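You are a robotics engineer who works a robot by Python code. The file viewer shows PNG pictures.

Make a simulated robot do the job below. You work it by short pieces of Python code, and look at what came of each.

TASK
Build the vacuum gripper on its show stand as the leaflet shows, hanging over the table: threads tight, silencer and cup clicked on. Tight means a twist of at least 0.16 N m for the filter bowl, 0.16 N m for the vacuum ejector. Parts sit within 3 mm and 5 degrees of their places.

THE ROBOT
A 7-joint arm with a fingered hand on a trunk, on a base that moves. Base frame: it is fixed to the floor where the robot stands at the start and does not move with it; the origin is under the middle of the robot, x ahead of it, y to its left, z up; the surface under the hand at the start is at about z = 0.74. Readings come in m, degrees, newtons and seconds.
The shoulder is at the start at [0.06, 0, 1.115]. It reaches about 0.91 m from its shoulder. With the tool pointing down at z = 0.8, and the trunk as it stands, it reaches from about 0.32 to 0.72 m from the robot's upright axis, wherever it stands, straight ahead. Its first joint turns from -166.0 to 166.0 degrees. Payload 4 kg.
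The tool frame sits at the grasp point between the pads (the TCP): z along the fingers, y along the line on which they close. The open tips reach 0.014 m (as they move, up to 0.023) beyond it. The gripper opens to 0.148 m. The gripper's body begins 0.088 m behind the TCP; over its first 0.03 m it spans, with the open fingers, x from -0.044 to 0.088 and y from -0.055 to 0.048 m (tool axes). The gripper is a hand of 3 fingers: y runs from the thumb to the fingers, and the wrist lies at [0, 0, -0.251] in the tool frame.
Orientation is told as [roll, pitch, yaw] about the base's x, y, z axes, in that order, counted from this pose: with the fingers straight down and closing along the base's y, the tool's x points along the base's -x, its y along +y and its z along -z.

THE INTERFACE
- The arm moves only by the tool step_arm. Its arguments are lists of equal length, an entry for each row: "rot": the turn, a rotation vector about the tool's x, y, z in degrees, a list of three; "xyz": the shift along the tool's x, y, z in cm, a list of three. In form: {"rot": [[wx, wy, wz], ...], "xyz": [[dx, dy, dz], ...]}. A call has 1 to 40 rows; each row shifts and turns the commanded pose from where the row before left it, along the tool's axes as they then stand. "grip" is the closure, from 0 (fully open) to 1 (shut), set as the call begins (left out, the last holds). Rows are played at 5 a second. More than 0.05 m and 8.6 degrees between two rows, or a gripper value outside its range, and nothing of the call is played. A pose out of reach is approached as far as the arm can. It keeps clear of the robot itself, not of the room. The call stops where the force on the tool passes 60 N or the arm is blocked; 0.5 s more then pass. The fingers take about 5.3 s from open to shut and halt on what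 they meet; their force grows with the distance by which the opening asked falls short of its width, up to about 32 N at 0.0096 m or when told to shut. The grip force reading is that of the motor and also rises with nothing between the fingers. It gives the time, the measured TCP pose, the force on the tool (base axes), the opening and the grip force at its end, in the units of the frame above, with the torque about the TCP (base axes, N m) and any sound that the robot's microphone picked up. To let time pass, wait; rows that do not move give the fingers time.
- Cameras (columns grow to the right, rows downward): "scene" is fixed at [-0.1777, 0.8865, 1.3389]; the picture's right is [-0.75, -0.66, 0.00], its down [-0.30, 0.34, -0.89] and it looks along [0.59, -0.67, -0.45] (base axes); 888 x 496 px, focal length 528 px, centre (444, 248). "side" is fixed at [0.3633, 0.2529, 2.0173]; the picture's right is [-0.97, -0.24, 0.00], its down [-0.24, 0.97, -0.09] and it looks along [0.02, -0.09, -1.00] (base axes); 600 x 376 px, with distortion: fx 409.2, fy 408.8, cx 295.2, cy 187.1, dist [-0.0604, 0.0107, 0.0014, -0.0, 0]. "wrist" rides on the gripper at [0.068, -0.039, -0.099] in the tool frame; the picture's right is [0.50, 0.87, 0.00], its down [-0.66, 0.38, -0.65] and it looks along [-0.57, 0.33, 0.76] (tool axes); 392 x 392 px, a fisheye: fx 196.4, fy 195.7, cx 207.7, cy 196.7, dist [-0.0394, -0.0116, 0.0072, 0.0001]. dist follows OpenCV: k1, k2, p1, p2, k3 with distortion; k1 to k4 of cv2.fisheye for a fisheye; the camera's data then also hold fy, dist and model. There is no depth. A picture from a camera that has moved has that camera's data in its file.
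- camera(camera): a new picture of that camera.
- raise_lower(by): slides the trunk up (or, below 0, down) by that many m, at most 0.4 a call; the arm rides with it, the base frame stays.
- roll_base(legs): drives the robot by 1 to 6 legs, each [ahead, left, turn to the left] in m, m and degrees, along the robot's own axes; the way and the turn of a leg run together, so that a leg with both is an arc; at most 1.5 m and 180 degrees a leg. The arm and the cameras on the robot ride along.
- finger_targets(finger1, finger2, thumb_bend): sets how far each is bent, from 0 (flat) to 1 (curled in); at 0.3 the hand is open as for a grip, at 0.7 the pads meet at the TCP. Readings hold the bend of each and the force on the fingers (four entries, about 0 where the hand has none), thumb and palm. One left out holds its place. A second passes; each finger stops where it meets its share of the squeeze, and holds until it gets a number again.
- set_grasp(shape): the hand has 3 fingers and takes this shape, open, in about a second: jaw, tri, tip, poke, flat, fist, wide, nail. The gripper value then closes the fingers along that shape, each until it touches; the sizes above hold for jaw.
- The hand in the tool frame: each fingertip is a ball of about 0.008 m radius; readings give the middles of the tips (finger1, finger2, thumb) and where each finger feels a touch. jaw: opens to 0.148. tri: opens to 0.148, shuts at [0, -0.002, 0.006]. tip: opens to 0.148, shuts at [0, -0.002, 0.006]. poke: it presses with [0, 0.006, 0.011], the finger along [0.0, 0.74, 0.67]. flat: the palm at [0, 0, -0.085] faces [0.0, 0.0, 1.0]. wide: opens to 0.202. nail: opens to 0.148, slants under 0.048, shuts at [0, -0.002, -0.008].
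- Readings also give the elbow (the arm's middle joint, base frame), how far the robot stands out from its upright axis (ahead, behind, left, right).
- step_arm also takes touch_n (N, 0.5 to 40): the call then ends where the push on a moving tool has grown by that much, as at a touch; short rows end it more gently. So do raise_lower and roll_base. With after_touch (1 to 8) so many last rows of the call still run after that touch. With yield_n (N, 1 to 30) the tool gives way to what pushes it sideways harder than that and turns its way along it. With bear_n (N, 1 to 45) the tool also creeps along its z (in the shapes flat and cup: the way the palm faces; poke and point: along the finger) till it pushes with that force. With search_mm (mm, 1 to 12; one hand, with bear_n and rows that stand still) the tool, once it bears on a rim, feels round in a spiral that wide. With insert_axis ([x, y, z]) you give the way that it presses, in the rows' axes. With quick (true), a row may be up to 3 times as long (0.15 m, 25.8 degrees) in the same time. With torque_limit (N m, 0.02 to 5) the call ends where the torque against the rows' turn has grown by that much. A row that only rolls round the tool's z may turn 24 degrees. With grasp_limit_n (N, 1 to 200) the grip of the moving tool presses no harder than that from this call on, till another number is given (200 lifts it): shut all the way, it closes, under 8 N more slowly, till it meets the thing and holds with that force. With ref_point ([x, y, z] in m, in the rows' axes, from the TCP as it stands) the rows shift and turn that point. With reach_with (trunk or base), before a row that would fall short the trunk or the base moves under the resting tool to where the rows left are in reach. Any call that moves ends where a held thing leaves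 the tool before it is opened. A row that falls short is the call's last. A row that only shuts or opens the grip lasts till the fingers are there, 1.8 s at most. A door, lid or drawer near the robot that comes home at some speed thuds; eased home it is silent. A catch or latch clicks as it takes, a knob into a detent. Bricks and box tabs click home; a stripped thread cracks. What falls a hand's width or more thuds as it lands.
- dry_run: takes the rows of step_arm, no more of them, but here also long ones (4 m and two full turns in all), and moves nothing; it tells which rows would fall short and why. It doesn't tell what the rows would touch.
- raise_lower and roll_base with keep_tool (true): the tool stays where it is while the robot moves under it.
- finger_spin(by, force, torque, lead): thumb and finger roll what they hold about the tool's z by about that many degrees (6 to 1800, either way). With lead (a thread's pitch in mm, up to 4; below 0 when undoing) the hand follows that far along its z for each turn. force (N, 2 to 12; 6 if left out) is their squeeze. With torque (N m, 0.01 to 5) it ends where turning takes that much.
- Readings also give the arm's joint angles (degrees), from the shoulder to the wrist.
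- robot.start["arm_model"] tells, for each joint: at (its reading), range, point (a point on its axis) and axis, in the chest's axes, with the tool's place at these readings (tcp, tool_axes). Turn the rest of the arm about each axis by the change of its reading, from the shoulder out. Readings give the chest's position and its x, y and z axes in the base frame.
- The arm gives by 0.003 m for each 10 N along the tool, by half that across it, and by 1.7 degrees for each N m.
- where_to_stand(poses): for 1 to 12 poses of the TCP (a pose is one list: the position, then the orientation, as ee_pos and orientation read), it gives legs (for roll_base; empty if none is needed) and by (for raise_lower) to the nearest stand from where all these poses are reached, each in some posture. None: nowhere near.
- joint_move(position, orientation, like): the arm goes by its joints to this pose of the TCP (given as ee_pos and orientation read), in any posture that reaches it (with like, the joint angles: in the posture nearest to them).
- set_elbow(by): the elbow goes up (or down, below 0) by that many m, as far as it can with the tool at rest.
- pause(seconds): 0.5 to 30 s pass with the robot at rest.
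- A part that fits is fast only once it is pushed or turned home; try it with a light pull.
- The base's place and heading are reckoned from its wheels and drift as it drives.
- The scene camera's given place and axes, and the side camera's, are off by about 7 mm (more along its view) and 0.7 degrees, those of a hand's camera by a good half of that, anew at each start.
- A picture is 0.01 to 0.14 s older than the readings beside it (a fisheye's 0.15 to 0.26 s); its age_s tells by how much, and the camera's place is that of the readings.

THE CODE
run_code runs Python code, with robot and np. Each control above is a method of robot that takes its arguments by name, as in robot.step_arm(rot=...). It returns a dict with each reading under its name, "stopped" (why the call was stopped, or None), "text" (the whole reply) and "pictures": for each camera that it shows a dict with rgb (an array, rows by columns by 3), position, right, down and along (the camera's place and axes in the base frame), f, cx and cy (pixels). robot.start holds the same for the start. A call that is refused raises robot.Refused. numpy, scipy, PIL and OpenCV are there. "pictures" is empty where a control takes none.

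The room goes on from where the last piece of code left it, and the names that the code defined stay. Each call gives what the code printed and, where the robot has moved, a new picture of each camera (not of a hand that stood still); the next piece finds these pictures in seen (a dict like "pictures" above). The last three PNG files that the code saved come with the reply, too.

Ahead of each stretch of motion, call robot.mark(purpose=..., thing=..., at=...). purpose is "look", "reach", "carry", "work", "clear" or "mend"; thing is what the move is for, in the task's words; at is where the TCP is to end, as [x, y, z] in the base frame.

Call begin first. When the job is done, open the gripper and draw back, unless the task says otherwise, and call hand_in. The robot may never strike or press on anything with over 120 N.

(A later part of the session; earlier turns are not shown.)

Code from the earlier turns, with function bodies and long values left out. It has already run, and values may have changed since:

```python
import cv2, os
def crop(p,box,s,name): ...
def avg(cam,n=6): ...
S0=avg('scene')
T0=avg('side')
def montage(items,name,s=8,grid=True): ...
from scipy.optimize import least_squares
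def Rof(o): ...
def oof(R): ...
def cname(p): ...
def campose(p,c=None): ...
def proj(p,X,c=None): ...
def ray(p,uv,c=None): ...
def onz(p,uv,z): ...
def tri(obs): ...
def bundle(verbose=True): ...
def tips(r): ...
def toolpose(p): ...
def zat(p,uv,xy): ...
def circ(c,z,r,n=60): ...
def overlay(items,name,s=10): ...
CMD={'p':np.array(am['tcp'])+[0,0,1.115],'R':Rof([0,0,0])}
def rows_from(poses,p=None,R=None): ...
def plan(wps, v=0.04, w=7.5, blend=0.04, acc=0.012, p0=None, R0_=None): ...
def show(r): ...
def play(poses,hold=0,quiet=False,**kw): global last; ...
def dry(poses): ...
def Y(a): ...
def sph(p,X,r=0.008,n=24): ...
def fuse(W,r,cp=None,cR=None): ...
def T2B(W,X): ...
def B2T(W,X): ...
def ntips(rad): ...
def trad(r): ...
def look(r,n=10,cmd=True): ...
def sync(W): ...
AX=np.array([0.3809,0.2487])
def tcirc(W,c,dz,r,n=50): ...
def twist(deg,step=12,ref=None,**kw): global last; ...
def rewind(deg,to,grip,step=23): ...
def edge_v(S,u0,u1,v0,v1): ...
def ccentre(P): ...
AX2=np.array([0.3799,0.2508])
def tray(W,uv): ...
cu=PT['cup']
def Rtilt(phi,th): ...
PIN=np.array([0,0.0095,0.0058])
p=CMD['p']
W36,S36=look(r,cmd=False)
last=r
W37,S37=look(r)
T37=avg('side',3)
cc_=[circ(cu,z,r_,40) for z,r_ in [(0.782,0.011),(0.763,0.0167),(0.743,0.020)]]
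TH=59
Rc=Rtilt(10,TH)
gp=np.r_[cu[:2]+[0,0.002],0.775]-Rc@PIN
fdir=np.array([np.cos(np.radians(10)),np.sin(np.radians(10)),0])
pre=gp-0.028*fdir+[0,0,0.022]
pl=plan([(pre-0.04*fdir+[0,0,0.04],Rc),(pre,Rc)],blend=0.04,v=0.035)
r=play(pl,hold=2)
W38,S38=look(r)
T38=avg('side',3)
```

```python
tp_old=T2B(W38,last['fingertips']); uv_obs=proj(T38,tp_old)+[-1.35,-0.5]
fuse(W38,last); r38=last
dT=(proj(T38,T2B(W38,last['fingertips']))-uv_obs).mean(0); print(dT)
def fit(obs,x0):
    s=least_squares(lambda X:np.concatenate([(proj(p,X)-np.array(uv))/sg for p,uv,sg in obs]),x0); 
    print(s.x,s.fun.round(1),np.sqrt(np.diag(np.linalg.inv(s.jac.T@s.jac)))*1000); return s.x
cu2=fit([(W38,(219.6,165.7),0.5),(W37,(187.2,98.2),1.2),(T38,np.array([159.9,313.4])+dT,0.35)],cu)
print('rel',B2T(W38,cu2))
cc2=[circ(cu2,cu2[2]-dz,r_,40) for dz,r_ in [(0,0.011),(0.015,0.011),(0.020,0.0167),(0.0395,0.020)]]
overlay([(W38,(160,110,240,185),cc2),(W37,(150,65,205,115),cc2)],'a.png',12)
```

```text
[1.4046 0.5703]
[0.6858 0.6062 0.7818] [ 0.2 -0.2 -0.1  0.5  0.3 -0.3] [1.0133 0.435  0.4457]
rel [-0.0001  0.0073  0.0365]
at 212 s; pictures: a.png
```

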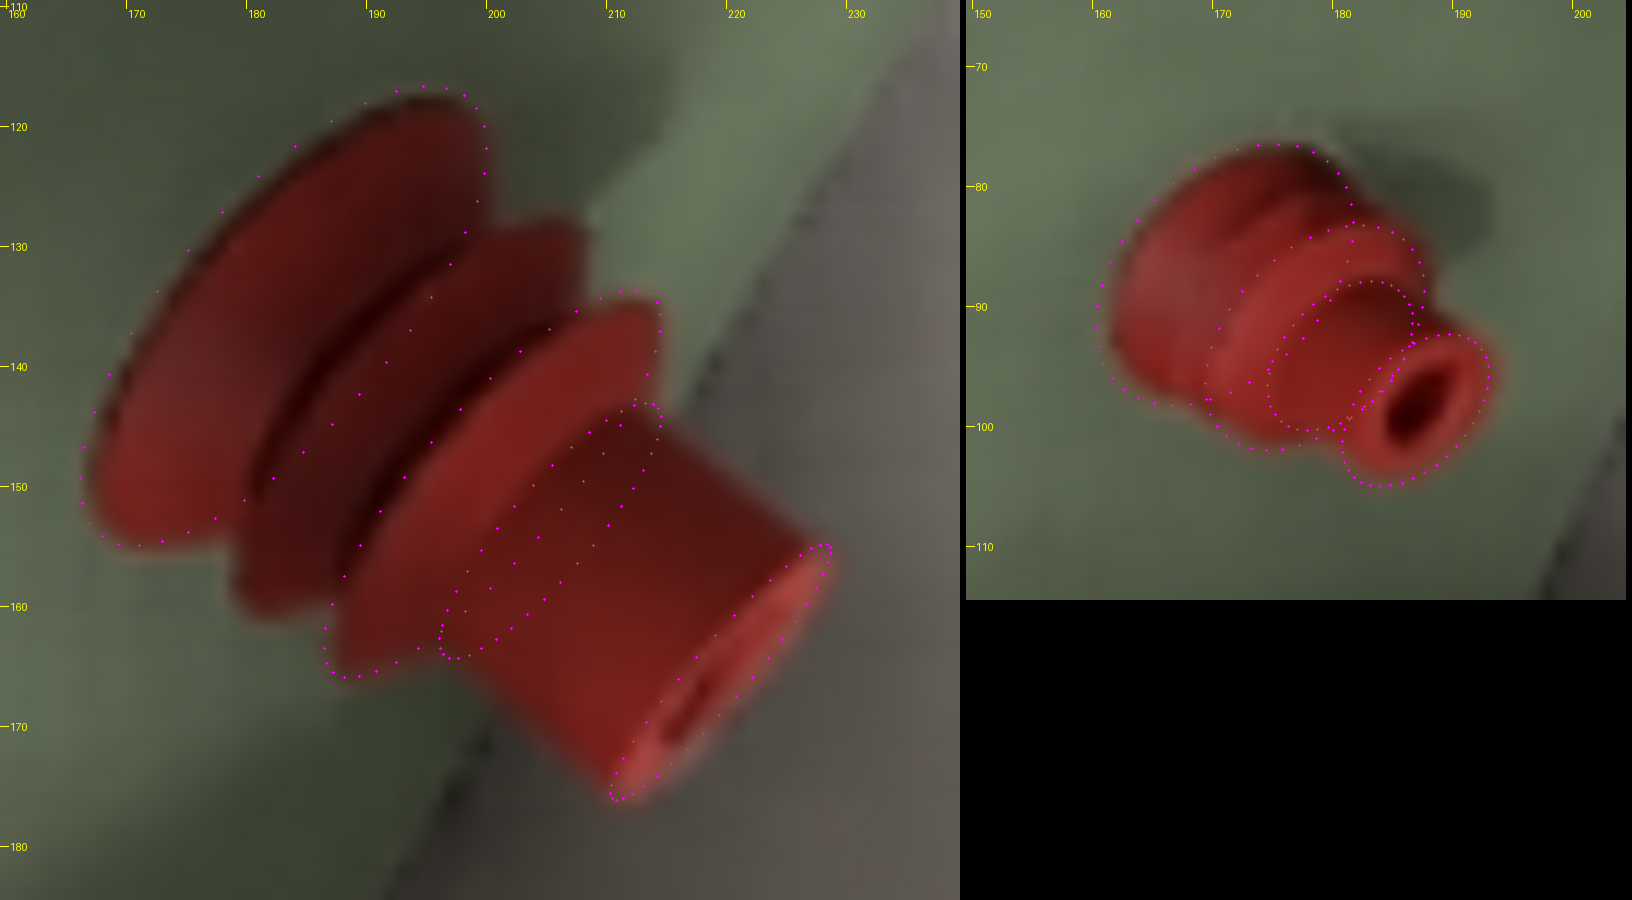

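```python
PIN=np.array([0,0.0103,0.0057])
gp=np.r_[cu2[:2],cu2[2]-0.0083]-Rc@PIN
dlt=gp-W38['tp']; base=(CMD['p']+W38['tp'])/2; print(gp,dlt)
CMD['p']=base
r=play(plan([(gp,Rc)],v=0.015,acc=0.008),hold=1,grasp_limit_n=22)
r=robot.finger_targets(finger1=0.61,finger2=0.61); last=r; show(r)
W39,S39=look(r,cmd=False); T39=avg('side',3); print(W39['raw'][0],CMD['p'],oof(W39['tR']),B2T(W39,cu2-[0,0,0.0083]))
tl=T2B(W39,[[x,0.0103,0.0057] for x in np.linspace(-0.019,0.019,9)])
overlay([(W39,(150,120,290,250),cc2+[tl]),(T39,(145,295,190,335),[])],'a.png',8)
overlay([(T39,(145,295,185,332),[])],'b.png',20)
```

```text
[0.6758 0.6044 0.7676] [ 0.0245  0.0042 -0.0268]
t 213.0; stopped None; ee_pos [0.6758, 0.6056, 0.7655]; orientation [58.8, 0.1, -80.0]; ft_force [-1.7, -0.3, -1.4]; ft_torque [-0.01, 0.0, -0.02]; gripper_width 0.0397; finger_force 0.0; bend [0.56, 0.56, 1.0]; finger forces [0.0, 0.0, 0.0, 0.1, 0.0, 0.1]; fingertips [[0.0302, 0.0167, 0.0064], [-0.0292, 0.0184, 0.0052], [-0.0001, 0.0293, -0.0375]]; joint angles [-49.5, 86.1, -13.6, 51.5, -100.0, 23.6, 135.0]; elbow [0.2628, 0.4161, 1.1049]; chest position [-0.0234, 0.1666, 1.1154]; {"joints allow a turn about the tool's z of": [40.0, -310.0], 'stops so far': 1}
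t 213.8; stopped None; ee_pos [0.6759, 0.6057, 0.766]; orientation [58.9, 0.1, -80.0]; ft_force [1.1, 0.0, -0.1]; ft_torque [-0.02, 0.04, 0.0]; gripper_width 0.037; finger_force 0.1; bend [0.61, 0.61, 1.0]; finger forces [0.0, 0.0, 0.0, 0.0, 0.0, 0.1]; fingertips [[0.0218, 0.0125, 0.0061], [-0.0219, 0.0126, 0.0061], [-0.0002, 0.0297, -0.0387]]; joint angles [-49.5, 86.0, -13.7, 51.5, -100.2, 23.6, 135.2]; elbow [0.2628, 0.4161, 1.1049]; chest position [-0.0235, 0.1666, 1.1154]; {'mean force': [0.02, -0.32, -0.21], 'stops so far': 1}
[0.6744 0.6074 0.7662] [0.6758 0.6044 0.7676] [ 58.8999   0.1012 -80.061 ] [-0.0022  0.0117  0.0052]
at 214 s; pictures: scene, wrist, side, a.png, b.png
```

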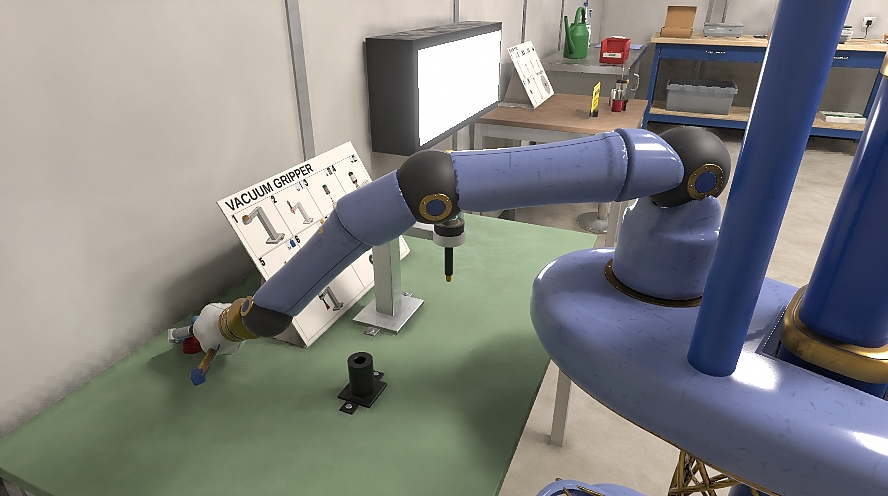

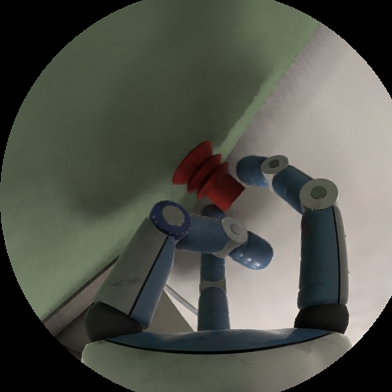

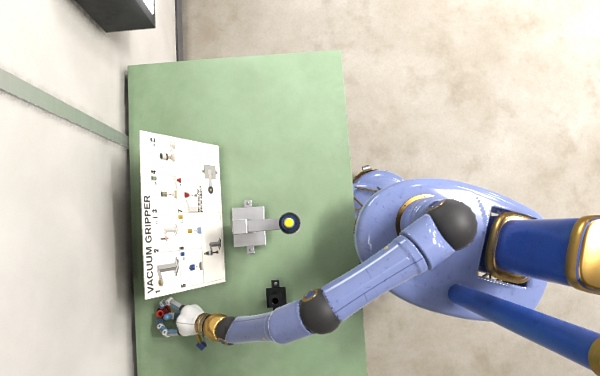

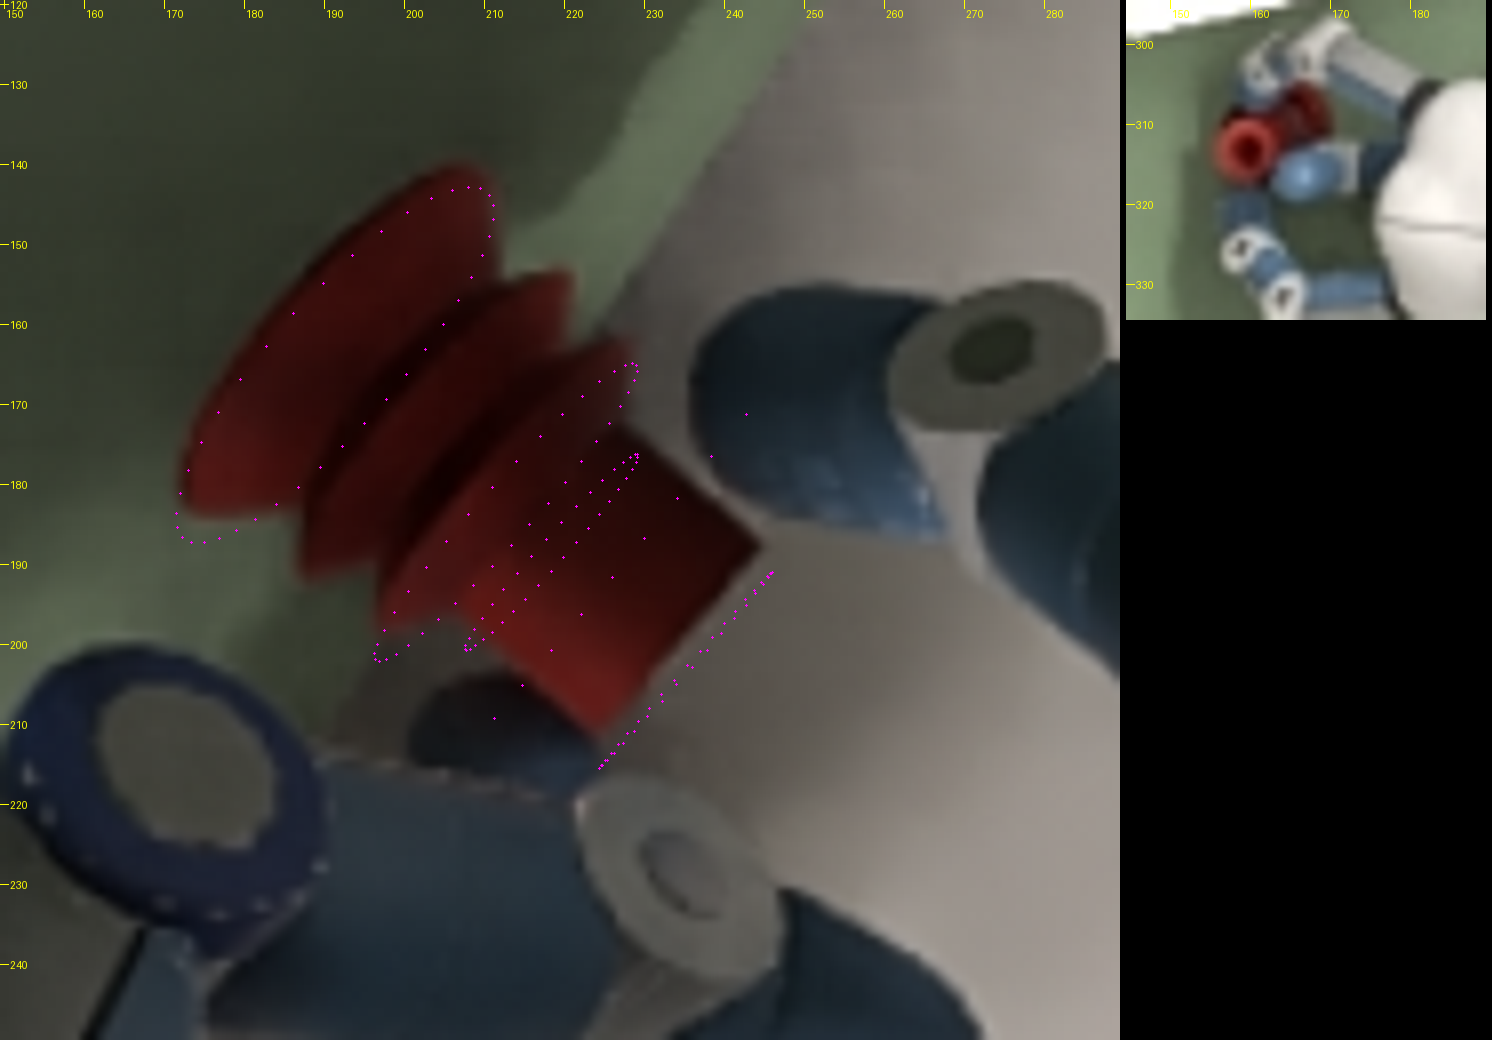

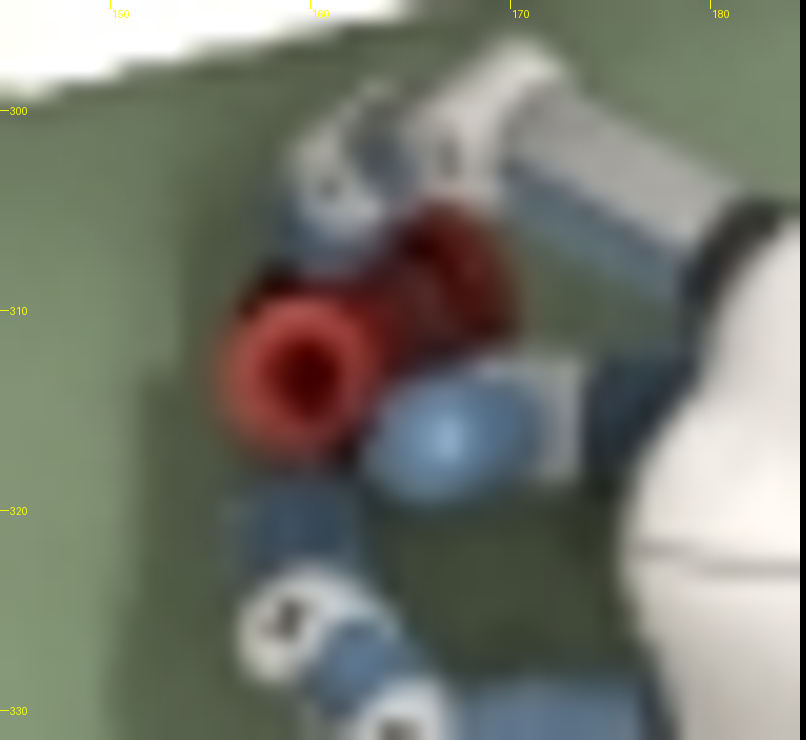

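```python
dT=(proj(T39,T2B(W39,[[0.0218,0.0126,0.006],[-0.0218,0.0126,0.006]]))-np.array([[159.3,321.0],[161.0,306.0]])).mean(0); print(dT)
cu3=fit([(W39,(234.4,199.7),0.5),(T39,np.array([159.9,313.3])+dT,0.3)],cu)
rel=B2T(W39,cu3-[0,0,0.0083]); print(rel,'fwd/left/up',np.array([fdir,Rc[:,0],[0,0,1]])@(Rc@(rel-PIN))*1000)
cc3=[circ(cu3,cu3[2]-dz,r_,40) for dz,r_ in [(0,0.011),(0.020,0.0163),(0.0395,0.0195)]]
overlay([(W39,(160,130,260,225),cc3+[tl])],'a.png',10)
```

```text
[1.6705 0.5104]
[0.6863 0.6074 0.7797] [-0.4  0.2 -0.6  0.9] [0.8552 0.4249 0.3341]
[-0.0011  0.0103  0.0068] fwd/left/up [ 0.9444 -1.077  -0.5995]
at 214 s; pictures: a.png
```

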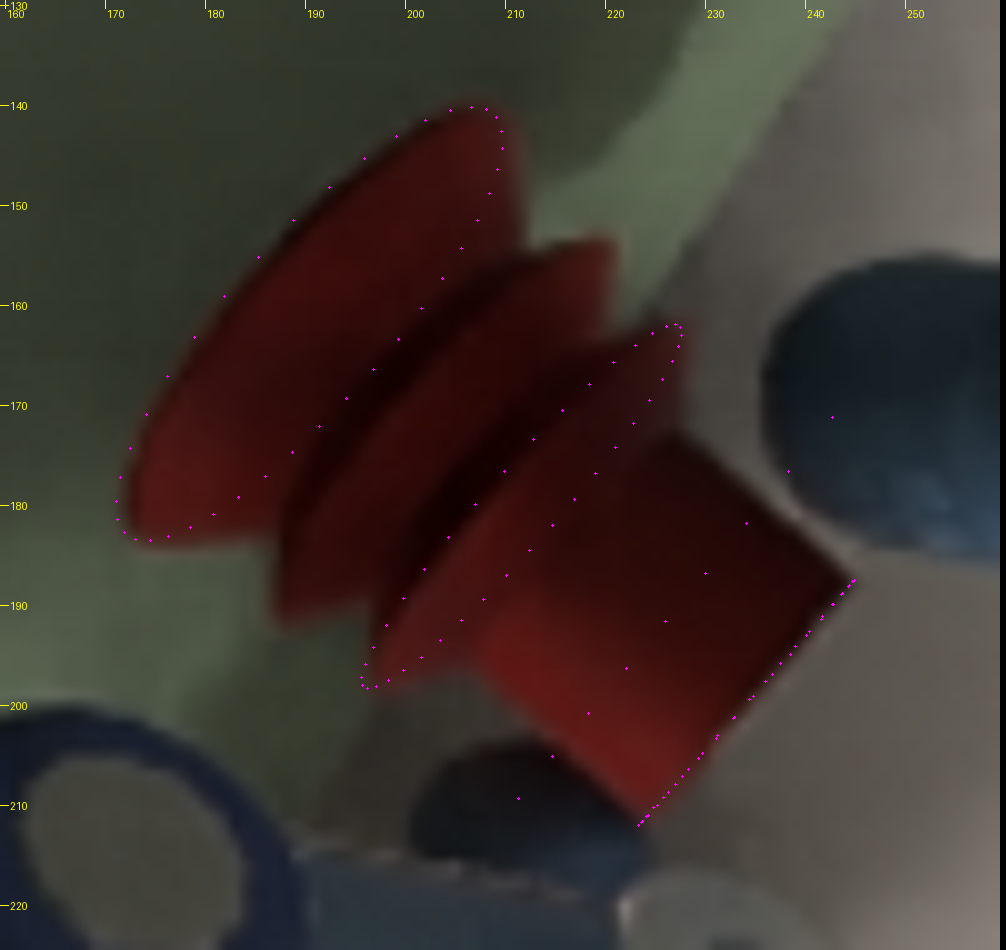

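```python
r=play([(CMD['p']+0.0012*fdir-0.0011*Rc[:,0]+[0,0,-0.0004],Rc)],hold=1,quiet=True)
r=robot.finger_targets(finger1=0.70,finger2=0.70); last=r; show(r)
W40,S40=look(r,cmd=False); T40=avg('side',3); print(W40['raw'][0],CMD['p'],oof(W40['tR']))
tl=T2B(W40,np.linspace(r['fingertips'][0],r['fingertips'][1],9))
overlay([(W40,(160,130,270,230),cc3+[tl])],'a.png',10)
overlay([(T40,(145,295,185,332),[])],'b.png',20)
```

```text
t 215.6; stopped None; ee_pos [0.6763, 0.6042, 0.7665]; orientation [59.0, 0.1, -79.9]; ft_force [-1.1, -0.2, 2.8]; ft_torque [-0.01, -0.06, 0.01]; gripper_width 0.041; finger_force 5.3; bend [0.62, 0.63, 1.0]; finger forces [5.1, 4.8, 0.0, 0.1, 0.0, 0.0]; fingertips [[0.017, 0.0088, 0.0107], [-0.0159, 0.0097, 0.0101], [-0.0003, 0.0293, -0.0395]]; joint angles [-49.5, 86.1, -13.9, 51.6, -100.7, 23.5, 135.8]; elbow [0.2639, 0.4162, 1.1025]; chest position [-0.0239, 0.1664, 1.1154]; {'mean force': [-0.73, 0.09, 1.92], 'touch': [[0.0106, 0.0087, 0.0106], [-0.0103, 0.0082, 0.0103], None], 'stops so far': 1}
[0.6761 0.6056 0.7677] [0.6772 0.6035 0.7672] [ 59.0499   0.1433 -79.9746]
at 216 s; pictures: scene, wrist, side, a.png, b.png
```

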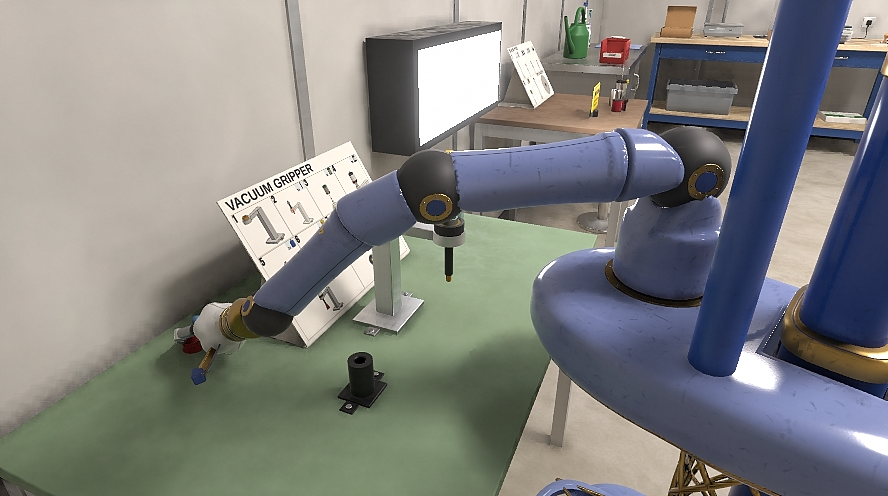

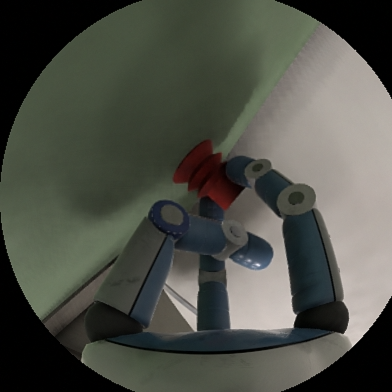

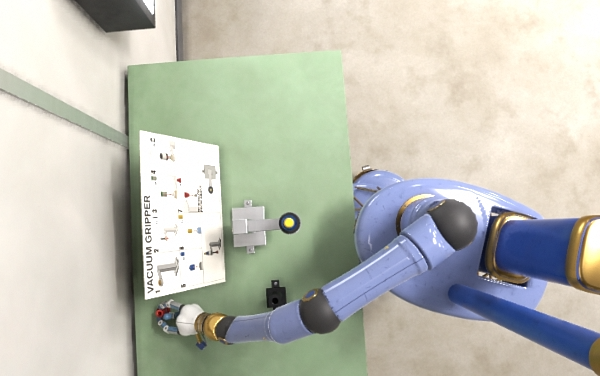

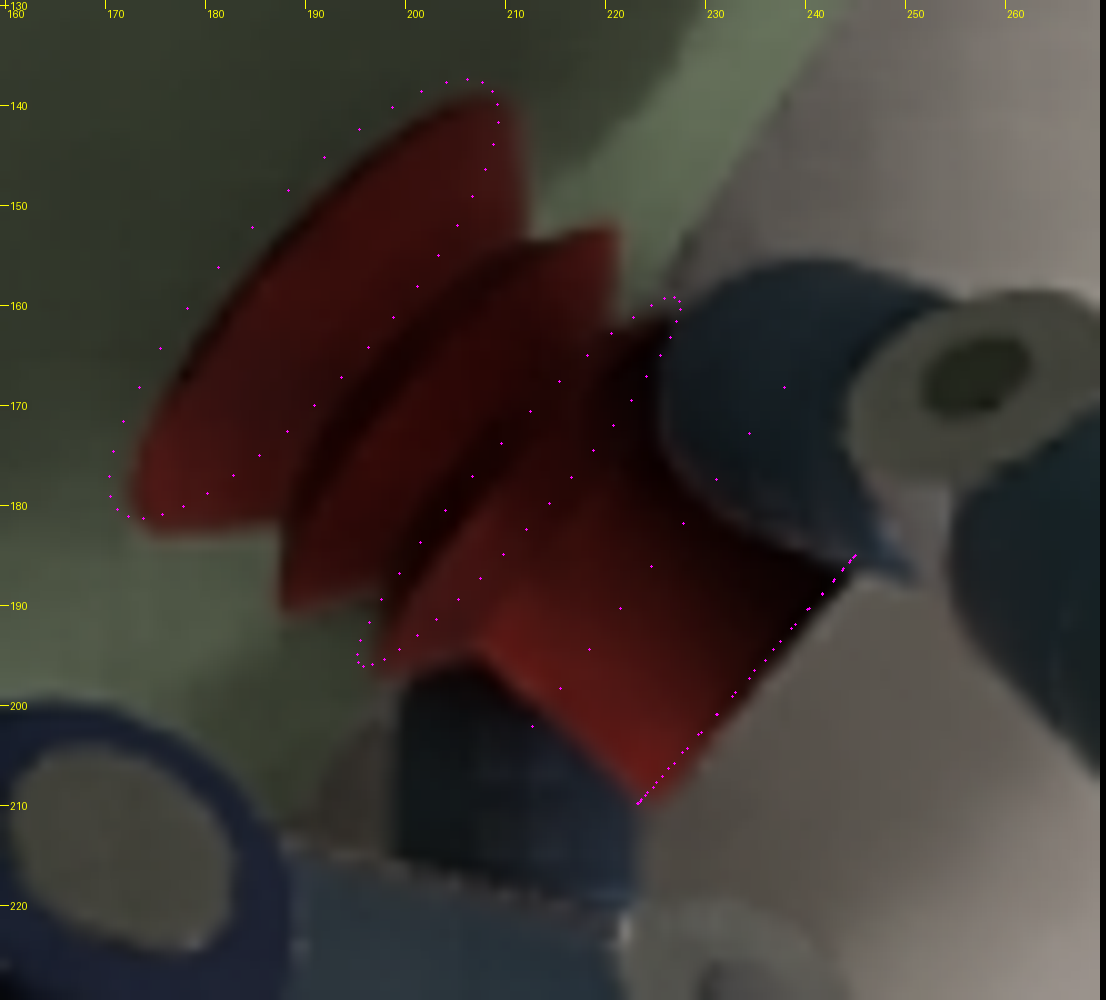

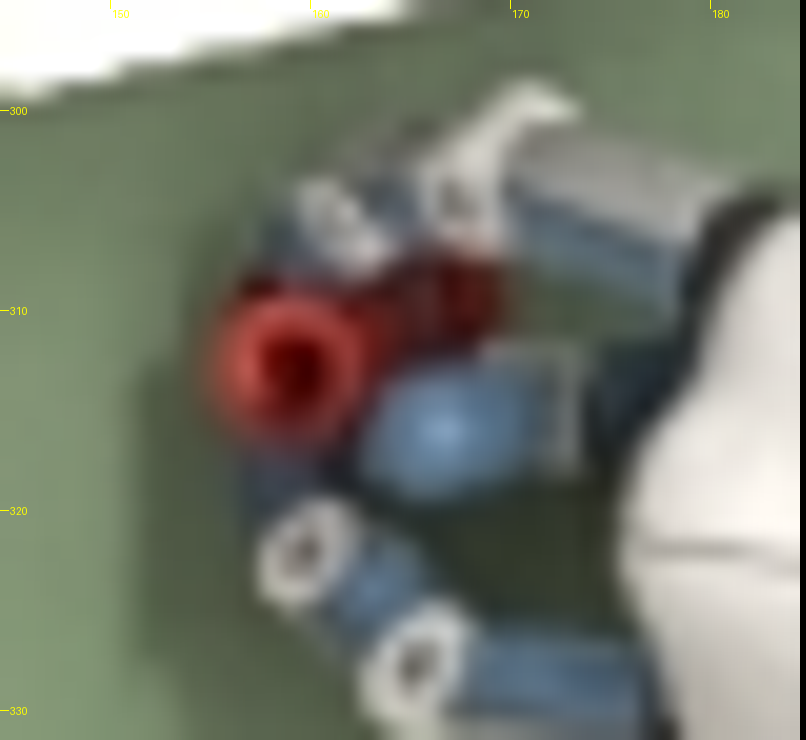

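```python
robot.mark(purpose='carry',thing='cup',at=[0.378,0.238,0.848])
r=play([(CMD['p']+[0,0,0.0025],Rc),(CMD['p']+[0,0,0.005],Rc)],hold=1,grasp_limit_n=30)
r=robot.finger_targets(finger1=0.80,finger2=0.80); last=r; show(r)
W41,S41=look(r,cmd=False); T41=avg('side',3); print(W41['raw'][0],CMD['p'],oof(W41['tR']))
tl=T2B(W41,np.linspace(r['fingertips'][0],r['fingertips'][1],9))
overlay([(W41,(160,125,280,235),[tl])],'a.png',9)
overlay([(T41,(145,295,185,332),[])],'b.png',20)
```

```text
t 216.4; stopped None; ee_pos [0.676, 0.6027, 0.7704]; orientation [58.9, 0.1, -80.0]; ft_force [-0.1, -1.2, 0.2]; ft_torque [-0.01, 0.0, -0.02]; gripper_width 0.041; finger_force 4.7; bend [0.62, 0.63, 1.0]; finger forces [4.7, 4.7, 0.0, 0.1, 0.1, 0.0]; fingertips [[0.0172, 0.0082, 0.0115], [-0.0158, 0.0077, 0.0112], [0.0, 0.029, -0.0375]]; joint angles [-49.6, 85.2, -13.9, 52.6, -100.9, 23.3, 136.0]; elbow [0.2634, 0.4211, 1.1105]; chest position [-0.0234, 0.1666, 1.1154]; {'touch': [[0.0112, 0.0076, 0.0103], [-0.0098, 0.0082, 0.0103], None], "joints allow a turn about the tool's z of": [40.0, -310.0], 'stops so far': 1}
t 217.3; stopped None; ee_pos [0.6758, 0.6027, 0.7703]; orientation [58.9, 0.1, -80.0]; ft_force [-0.1, -0.1, 0.0]; ft_torque [0.0, -0.02, 0.06]; gripper_width 0.0409; finger_force 7.3; bend [0.64, 0.65, 1.0]; finger forces [7.2, 7.3, 0.1, 0.1, 0.1, 0.1]; fingertips [[0.0164, 0.0045, 0.0086], [-0.016, 0.0056, 0.0088], [-0.0004, 0.029, -0.0388]]; joint angles [-49.6, 85.2, -13.9, 52.6, -100.9, 23.3, 136.0]; elbow [0.2634, 0.4211, 1.1105]; chest position [-0.0234, 0.1666, 1.1154]; {'mean force': [0.07, 0.17, -0.12], 'touch': [[0.0108, 0.0044, 0.0088], [-0.0104, 0.0046, 0.0096], None], 'stops so far': 1}
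[0.6764 0.6046 0.7717] [0.6772 0.6035 0.7722] [ 58.8982   0.1321 -80.0952]
at 217 s; pictures: scene, wrist, side, a.png, b.png
```

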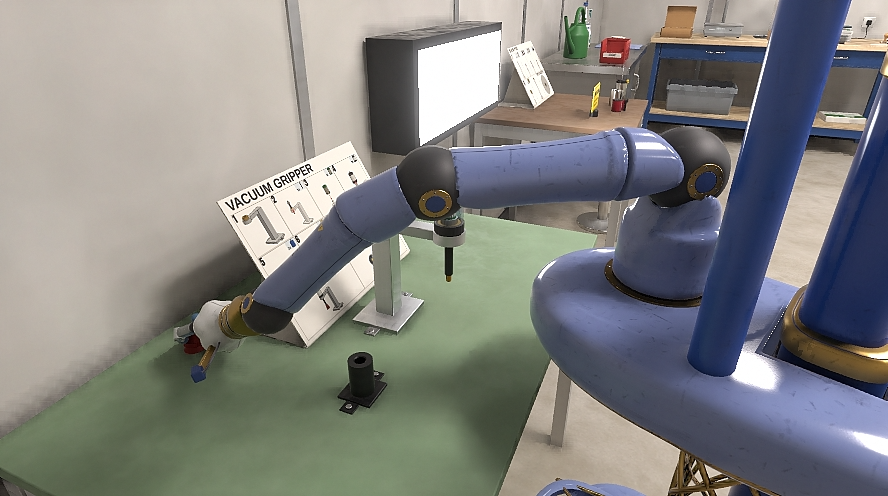

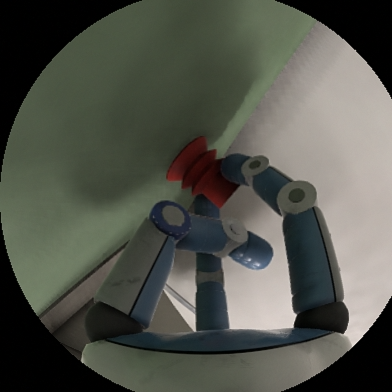

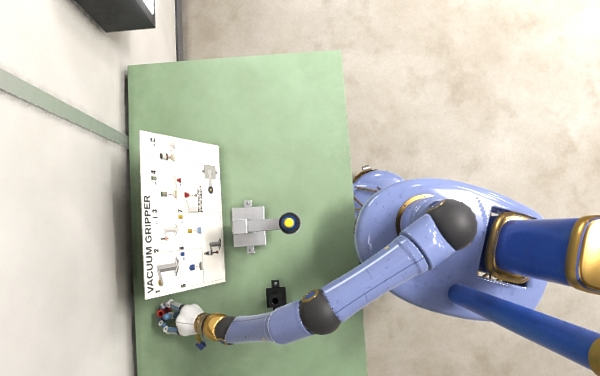

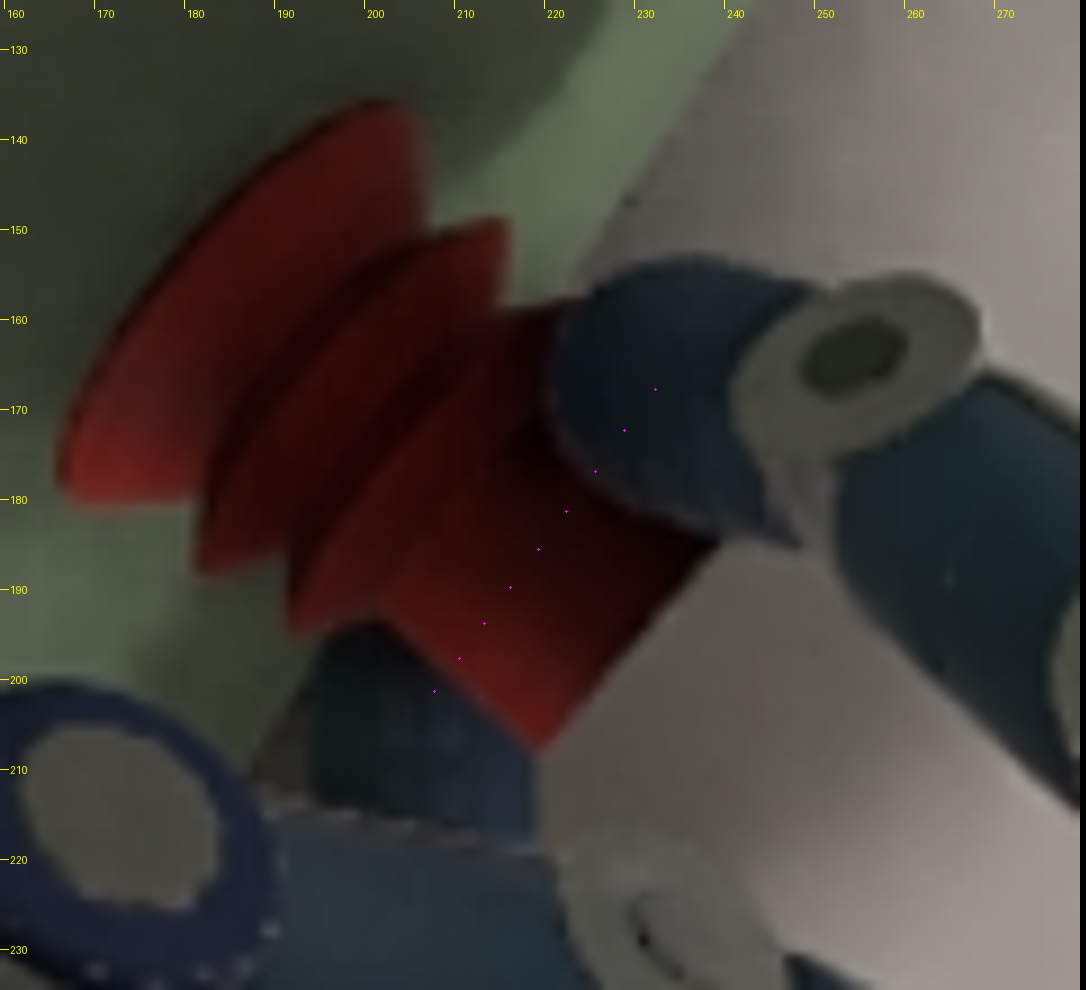

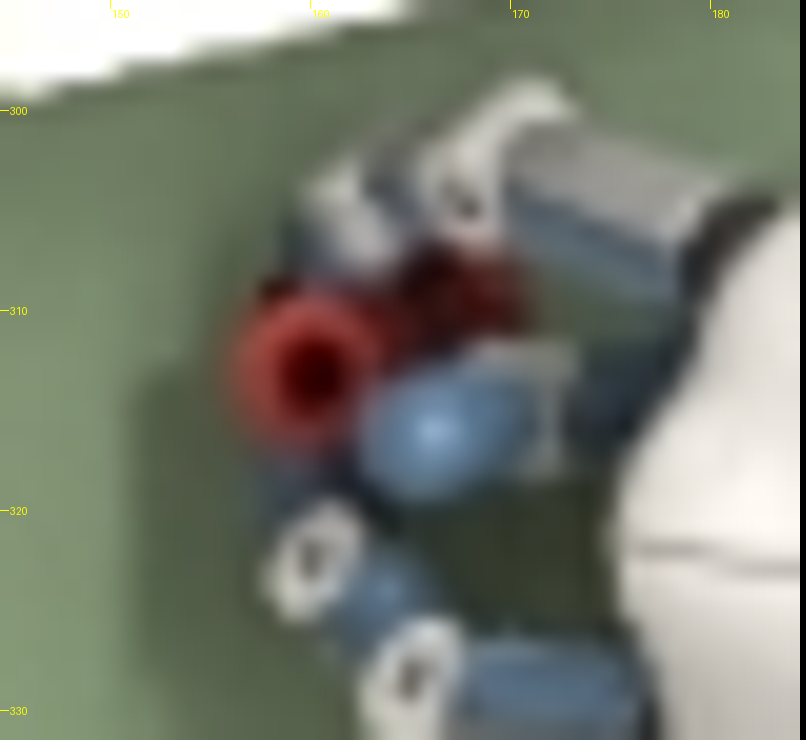

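```python
col=[onz(T0,uv,0.96)[:2] for uv in [(232,218.5),(246.5,218.3),(246.8,233),(232.5,233.7)]]; print('column',col, zat(S0,(383,218),np.mean(col,0)))
print('ring bottom',zat(S0,(448.8,246.7),AX+0.029*np.array([-0.66,0.75])))
# cup silhouette fit in the tool frame
def redness(W):
    a=W['rgb'].astype(float); return (a[...,0]-a[...,1])/(a[...,0]+a[...,1]+8)
from skimage import measure
```

```text
column [array([0.527 , 0.2757]), array([0.4909, 0.2659]), array([0.4805, 0.3021]), array([0.5156, 0.313 ])] 0.9507114284255553
ring bottom 0.9311436538967695
Traceback (most recent call last):
  File "code63", line 7, in <module>
    from skimage import measure
ModuleNotFoundError: No module named 'skimage'
at 217 s; pictures: none, as the robot has not moved
```

```python
from scipy import ndimage as ndi
def cup_contour(W,box=(140,100,270,235)):
    a=W['rgb'][box[1]:box[3],box[0]:box[2]].astype(np.float32); U=4
    A=cv2.resize(a,None,fx=U,fy=U,interpolation=cv2.INTER_CUBIC)
    red=A[...,0]-A[...,1]; m=(red>14)&(A[...,0]>1.5*A[...,1])
    lab,n=ndi.label(m); m=ndi.binary_fill_holes(lab==np.argmax(np.bincount(lab.ravel())[1:])+1)
    c=max(cv2.findContours(m.astype(np.uint8),cv2.RETR_EXTERNAL,cv2.CHAIN_APPROX_NONE)[0],key=len)[:,0].astype(float)
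    cs=ndi.gaussian_filter1d(c,4,axis=0,mode='wrap'); tg=np.roll(cs,-1,0)-np.roll(cs,1,0); tg/=np.linalg.norm(tg,axis=1)[:,None]
    nr=np.c_[-tg[:,1],tg[:,0]]
    if np.mean(((cs-cs.mean(0))*nr).sum(1))<0: nr=-nr
    out=[]; s=np.arange(-9,9.01,0.5)
    for p_,n_ in zip(cs[::4],nr[::4]):
        pts=p_+s[:,None]*n_; v=np.array([ndi.map_coordinates(A[...,k],pts[:,::-1].T,order=1,mode='nearest') for k in range(3)]).T
        ci,co=v[:3].mean(0),v[-3:].mean(0)
        if co[2]>co[0]*1.02 or co[1]<0.8*co[0] or co.sum()<70: continue
        al=np.clip((v-co)@(ci-co)/((ci-co)@(ci-co)),0,1); e_=s[0]+al.sum()*0.5-0.25
        out.append((p_+e_*n_+0.5)/U-0.5+box[:2])
    return np.array(out)
def sil_res(rays,top,axis,pr):
    o,D=rays; s0=(top-0.02*axis-o)@D.T; S=s0[:,None]+np.linspace(-0.028,0.028,113)
    X=o+D[:,None,:]*S[...,None]-top; t=-(X@axis); rr=np.linalg.norm(X+t[...,None]*axis,axis=2); Q=np.stack([t,rr],-1)*1000
    poly=np.vstack([[0,0],pr,[pr[-1][0],0]]); dm=np.full(t.shape,1e9)
    for a,b_ in zip(poly,poly[1:]):
        u=np.clip(((Q-a)@(b_-a))/((b_-a)@(b_-a)),0,1); dm=np.minimum(dm,np.linalg.norm(Q-a-u[...,None]*(b_-a),axis=2))
    ins=(Q[...,0]>0)&(Q[...,0]<pr[-1][0])&(Q[...,1]<np.interp(Q[...,0],pr[:,0],pr[:,1]))
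    return np.where(ins,-dm,dm).min(1)
def rays_of(W,pts):
    rs=[ray(W,u) for u in pts]; return rs[0][0],np.array([r_[1] for r_ in rs])
pr0=np.array([[0,11],[16.5,11],[20,16.3],[24.5,11],[28.5,16.3],[32.5,11],[38.5,19.5],[39.5,19.5]])
c38,c39=cup_contour(W38),cup_contour(W39); R38,R39=rays_of(W38,c38),rays_of(W39,c39); kz=np.array([0,0,1.])
def mk(x): 
    pr=pr0+np.r_[0,x[:15]].reshape(8,2); return pr
def rs(x):
    pr=mk(x); return np.r_[sil_res(R38,cu2+x[15:18]/1000,kz,pr)/0.25,sil_res(R39,cu3+x[18:21]/1000,kz,pr)/0.25,x[:15]/1.5,x[15:21]/0.6,(pr[0,1]-pr[1,1])/0.05]
s=least_squares(rs,np.zeros(21),loss='soft_l1',diff_step=None,x_scale=1.0); PR=mk(s.x); print(PR,s.x[15:],np.std(s.fun[:len(c38)+len(c39)])*.25)
def fit_cup(W,top0,sig=3.0):
    c=cup_contour(W); R_=rays_of(W,c)
    def ax(x): v=np.r_[np.tan(np.radians(x[3:5])),1]; return v/np.linalg.norm(v)
    s=least_squares(lambda x:np.r_[sil_res(R_,top0+x[:3]/1000,ax(x),PR)/0.25,x[:3]/sig,x[3:]/10],np.zeros(5),loss='soft_l1')
    top=top0+s.x[:3]/1000; print('top',top,'tilt',s.x[3:],'sd',np.sqrt(np.diag(np.linalg.inv(s.jac.T@s.jac))).round(2),'rms',np.std(s.fun[:len(c)])*.25,'tool',B2T(W,top),ax(s.x)@W['tR'])
    return top,ax(s.x),c
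def cup_curves(top,ax):
    a=np.cross(ax,[1,0,0]); a/=np.linalg.norm(a); b_=np.cross(ax,a); th=np.linspace(0,2*np.pi,50)
    return [top-ax*t/1000+r_/1000*(np.outer(np.cos(th),a)+np.outer(np.sin(th),b_)) for t,r_ in PR[[0,2,4,7]]]
top41,ax41,c41=fit_cup(W41,T2B(W41,[0,0.005,0.0087])+[0,0,0.011])
overlay([(W41,(160,125,280,235),cup_curves(top41,ax41))],'a.png',9)
```

```text
[[ 0.     10.7632]
 [15.8537 10.7755]
 [19.9594 16.4511]
 [23.966  11.8983]
 [27.8832 17.3384]
 [31.6982 12.8595]
 [38.8214 19.2737]
 [39.7099 19.4704]] [-0.0759 -0.154   0.374   0.1014  0.249   0.2524] 0.1387401902538344
top [0.6855 0.6051 0.7808] tilt [ 0.8831 -0.3381] sd [0.2  0.12 0.06 0.16 0.14] rms 0.8329377865768851 tool [-0.0002  0.0133  0.003 ] [-0.0062  0.8635 -0.5044]
at 217 s; pictures: a.png
```

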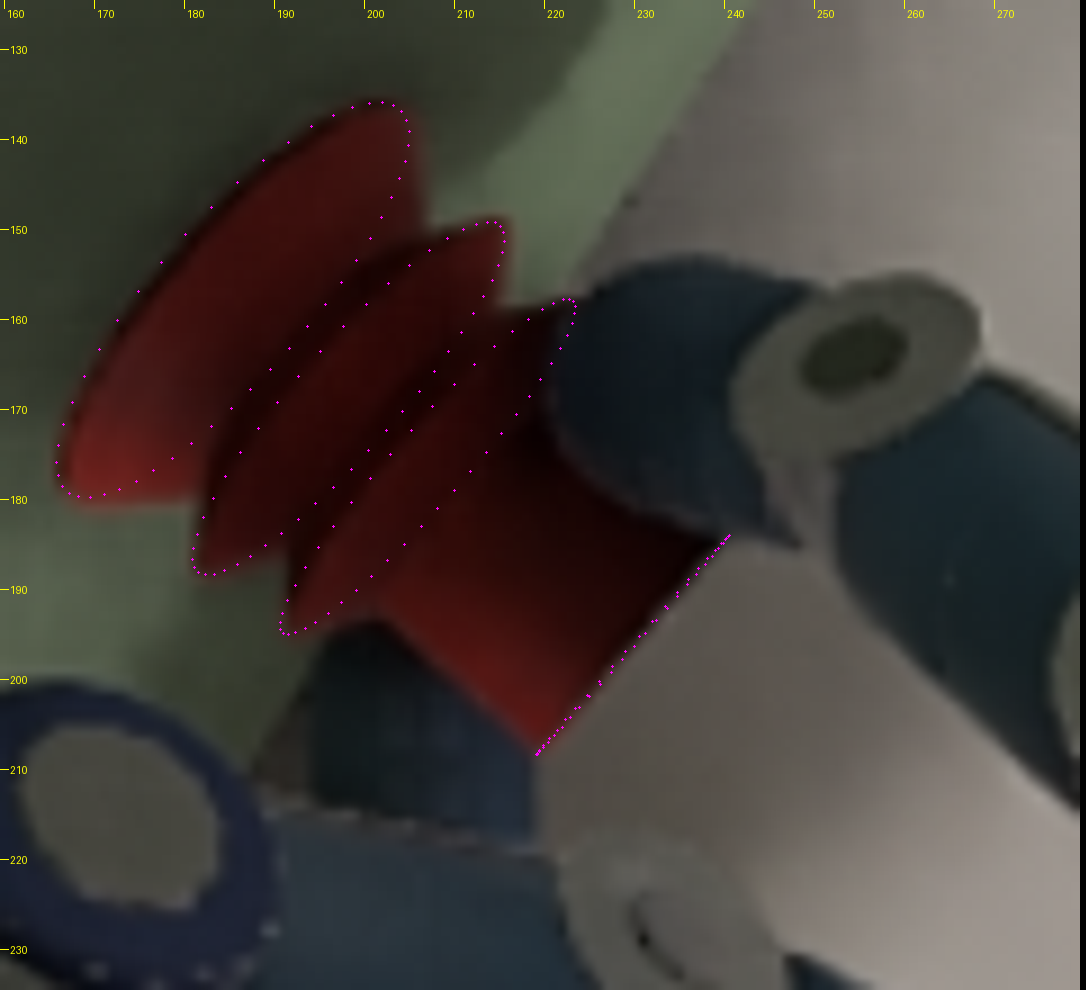

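```python
CT=np.array([-0.0002,0.0133,0.003]); TH=59.7
def hand_spheres():
    out=[]
    def chain(pts,rs):
        for a,b_,r1,r2 in zip(pts,pts[1:],rs,rs[1:]):
            for u in np.linspace(0,1,7): out.append(np.r_[np.array(a)*(1-u)+np.array(b_)*u,r1*(1-u)+r2*u])
    for sx in (1,-1): chain([(sx*28,16,-95),(sx*38,20,-39),(sx*25,12,-14),(sx*16,5,9)],[11,11,9,8])
    chain([(0,-32,-95),(0,-24,-38),(0,8,-31),(0,29,-38)],[11,11,9,8])
    chain([(0,0,-112),(0,0,-135),(0,0,-180),(0,0,-251)],[48,44,38,42]); chain([(40,-23,-110),(78,-45,-110)],[8,19])
    return np.array(out)/1000
HS=hand_spheres()
def segd(P,a,b_):
    a,b_=np.array(a),np.array(b_); u=np.clip((P-a)@(b_-a)/((b_-a)@(b_-a)),0,1); return np.linalg.norm(P-a-u[:,None]*(b_-a),axis=1)
def cyld(P,c,z0,z1,r_):
    dr=np.linalg.norm(P[:,:2]-c,axis=1)-r_; dz=np.maximum(z0-P[:,2],P[:,2]-z1); return np.hypot(np.maximum(dr,0),np.maximum(dz,0))+np.minimum(np.maximum(dr,dz),0)
cc0=np.mean(col,0)
def clear(p,R):
    P=p+HS[:,:3]@R.T; r_=HS[:,3]; P=np.vstack([P,p+R@CT-[0,0,0.03]]); r_=np.r_[r_,0.022]
    return {'col':(cyld(P,cc0,0.74,0.955,0.027)-r_).min(),'arm':(segd(P,np.r_[AX,0.94],np.r_[cc0,0.94])-0.017-r_).min(),'stack':(cyld(P,AX,0.93,1.095,0.029)-r_).min(),
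    'stem':(cyld(P,AX,0.846,0.93,0.007)-r_).min(),'holder':(cyld(P,[0.369,0.477],0.74,0.825,0.02)-r_).min(),'leaflet':(segd(P,(0.534,0.468,0.744),(0.677,0.515,1.006))-r_).min()}
cs_=campose(S0)[0]
for phi in (-110,-100,-92,-80,-70):
    R=Rtilt(phi,TH); p=np.r_[AX2,0.839]-R@CT; P=p+HS[:,:3]@R.T; sr=np.array([-0.75,-0.66,0])
    vis=[round((segd(P,X,cs_)-HS[:,3]).min()*1000) for X in [np.r_[AX2,0.848],np.r_[AX2,0.839],np.r_[AX2,0.80]+0.019*sr,np.r_[AX2,0.80]-0.019*sr]]
    print(phi,vis,{k:round(v*1000) for k,v in clear(p+[0,0,0.022],R).items()})
Rh=Rtilt(-95,TH); hov=np.r_[AX2,0.838]-Rh@CT; p=CMD['p']; fh=np.array([np.cos(np.radians(-95)),np.sin(np.radians(-95)),0])
pl=plan([(p+[-0.003,0,0.05],Rc),((0.56,0.56,0.89),Rtilt(-12,TH)),((0.43,0.43,0.885),Rtilt(-70,TH)),(hov-0.07*fh-[0,0,0.004],Rh),(hov,Rh)],blend=[0.03,0.08,0.08,0.04],v=0.03,w=6)
cl=[clear(*q) for q in pl]; print({k:round(min(c[k] for c in cl)*1000) for k in cl[0]})
d=dry(pl+[(hov+[0,0,0.03],Rh)])
```

```text
-110 [3, -2, 12, 19] {'col': 9, 'arm': 20, 'stack': 27, 'stem': -7, 'holder': 93, 'leaflet': 140}
-100 [-1, -8, 11, 13] {'col': 31, 'arm': 24, 'stack': 27, 'stem': -7, 'holder': 84, 'leaflet': 140}
-92 [-2, -9, 12, 7] {'col': 47, 'arm': 28, 'stack': 27, 'stem': -7, 'holder': 81, 'leaflet': 141}
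-80 [-3, -9, 13, -3] {'col': 54, 'arm': 29, 'stack': 27, 'stem': -7, 'holder': 80, 'leaflet': 151}
-70 [-6, -10, 10, -19] {'col': 61, 'arm': 29, 'stack': 27, 'stem': -7, 'holder': 63, 'leaflet': 166}
{'col': 42, 'arm': 47, 'stack': 43, 'stem': 9, 'holder': 23, 'leaflet': 43}
26 every row is in reach
fingertips at the last pose, as now bent (base frame): [[0.398, 0.248, 0.856], [0.365, 0.251, 0.856], [0.383, 0.279, 0.901]]
at 217 s; pictures: scene, wrist, side
```

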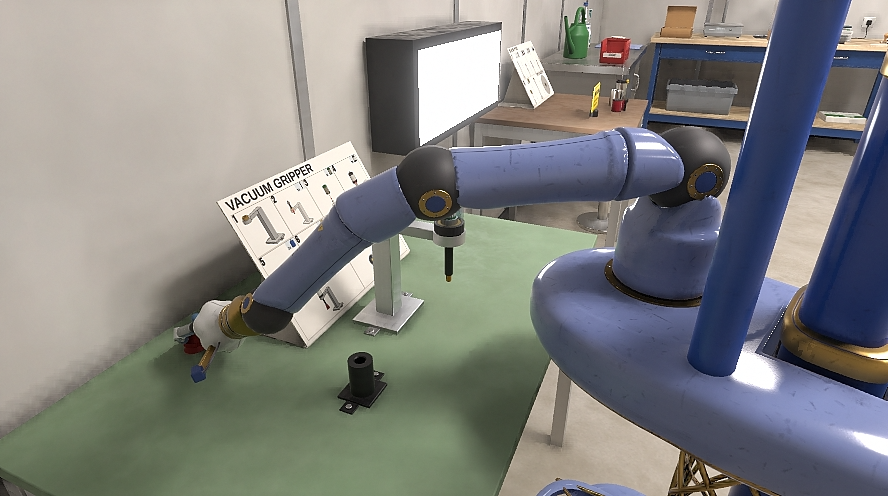

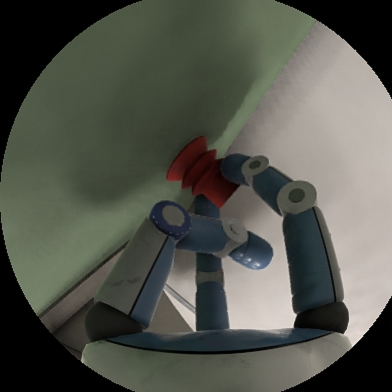

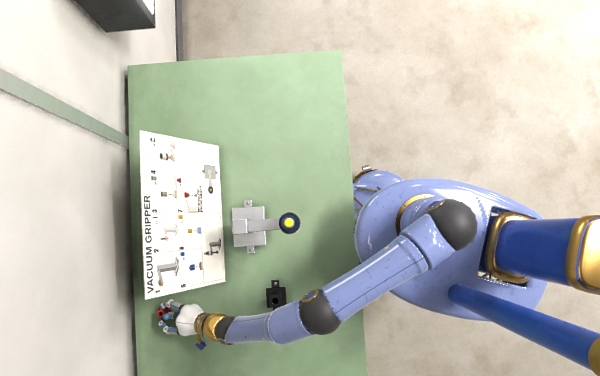

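```python
robot.mark(purpose='carry',thing='cup',at=(hov+[0,0,0.022]).tolist())
CMD['p']=(CMD['p']+W41['tp'])/2; p=CMD['p']
near=hov-0.045*fh-[0,0,0.003]
pl=plan([(p+[-0.003,0,0.055],Rc),((0.56,0.56,0.90),Rtilt(-12,TH)),((0.435,0.43,0.905),Rtilt(-70,TH)),(hov-0.09*fh+[0,0,0.004],Rh),(near,Rh)],blend=[0.03,0.08,0.08,0.035],v=0.03,w=6)
cl=[clear(*q) for q in pl]; print({k:round(min(c[k] for c in cl)*1000) for k in cl[0]})
r=play(pl,hold=1)
W42,S42=look(r,cmd=False); r42=r; print(W42['raw'][0],CMD['p'],oof(W42['tR']),oof(Rh))
top42,ax42,c42=fit_cup(W42,T2B(W42,CT))
stc=[circ(AX2,0.8462,0.004,20),circ(AX2,0.861,0.007,24),circ(AX2,0.931,0.029),circ(AX2,0.931,0.007,24)]
overlay([(W42,(155,115,330,255),cup_curves(top42,ax42)+stc),(S42,(400,240,480,325),cup_curves(top42,ax42))],'a.png',7)
```

```text
{'col': 49, 'arm': 70, 'stack': 68, 'stem': 35, 'holder': 24, 'leaflet': 43}
t 222.8; stopped None; ee_pos [0.3854, 0.3057, 0.8226]; orientation [59.8, -0.1, 174.8]; ft_force [0.7, 0.2, -0.2]; ft_torque [-0.01, 0.0, 0.05]; gripper_width 0.041; finger_force 7.0; bend [0.64, 0.65, 1.0]; finger forces [7.2, 7.2, 0.0, 0.0, 0.0, 0.0]; fingertips [[0.0164, 0.0045, 0.0086], [-0.0153, 0.0048, 0.0089], [-0.0004, 0.029, -0.0388]]; joint angles [-48.9, 67.0, -6.9, 84.6, -29.4, 80.2, 157.5]; elbow [0.2532, 0.4044, 1.2124]; chest position [-0.0235, 0.1666, 1.115]; {'touch': [[0.0111, 0.0056, 0.0087], [-0.0098, 0.0056, 0.0095], None], "joints allow a turn about the tool's z of": [70.0, -350.0], 'stops so far': 1}
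[0.385  0.3051 0.8226] [0.3848 0.3049 0.825 ] [ 59.8377  -0.0559 174.7787] [ 59.7   0.  175. ]
top [0.3846 0.2955 0.833 ] tilt [ 0.8889 -0.545 ] sd [0.15 0.19 0.06 0.15 0.14] rms 0.5554112206851298 tool [0.0003 0.014  0.0034] [ 0.0153  0.8685 -0.4954]
at 223 s; pictures: scene, wrist, side, a.png
```

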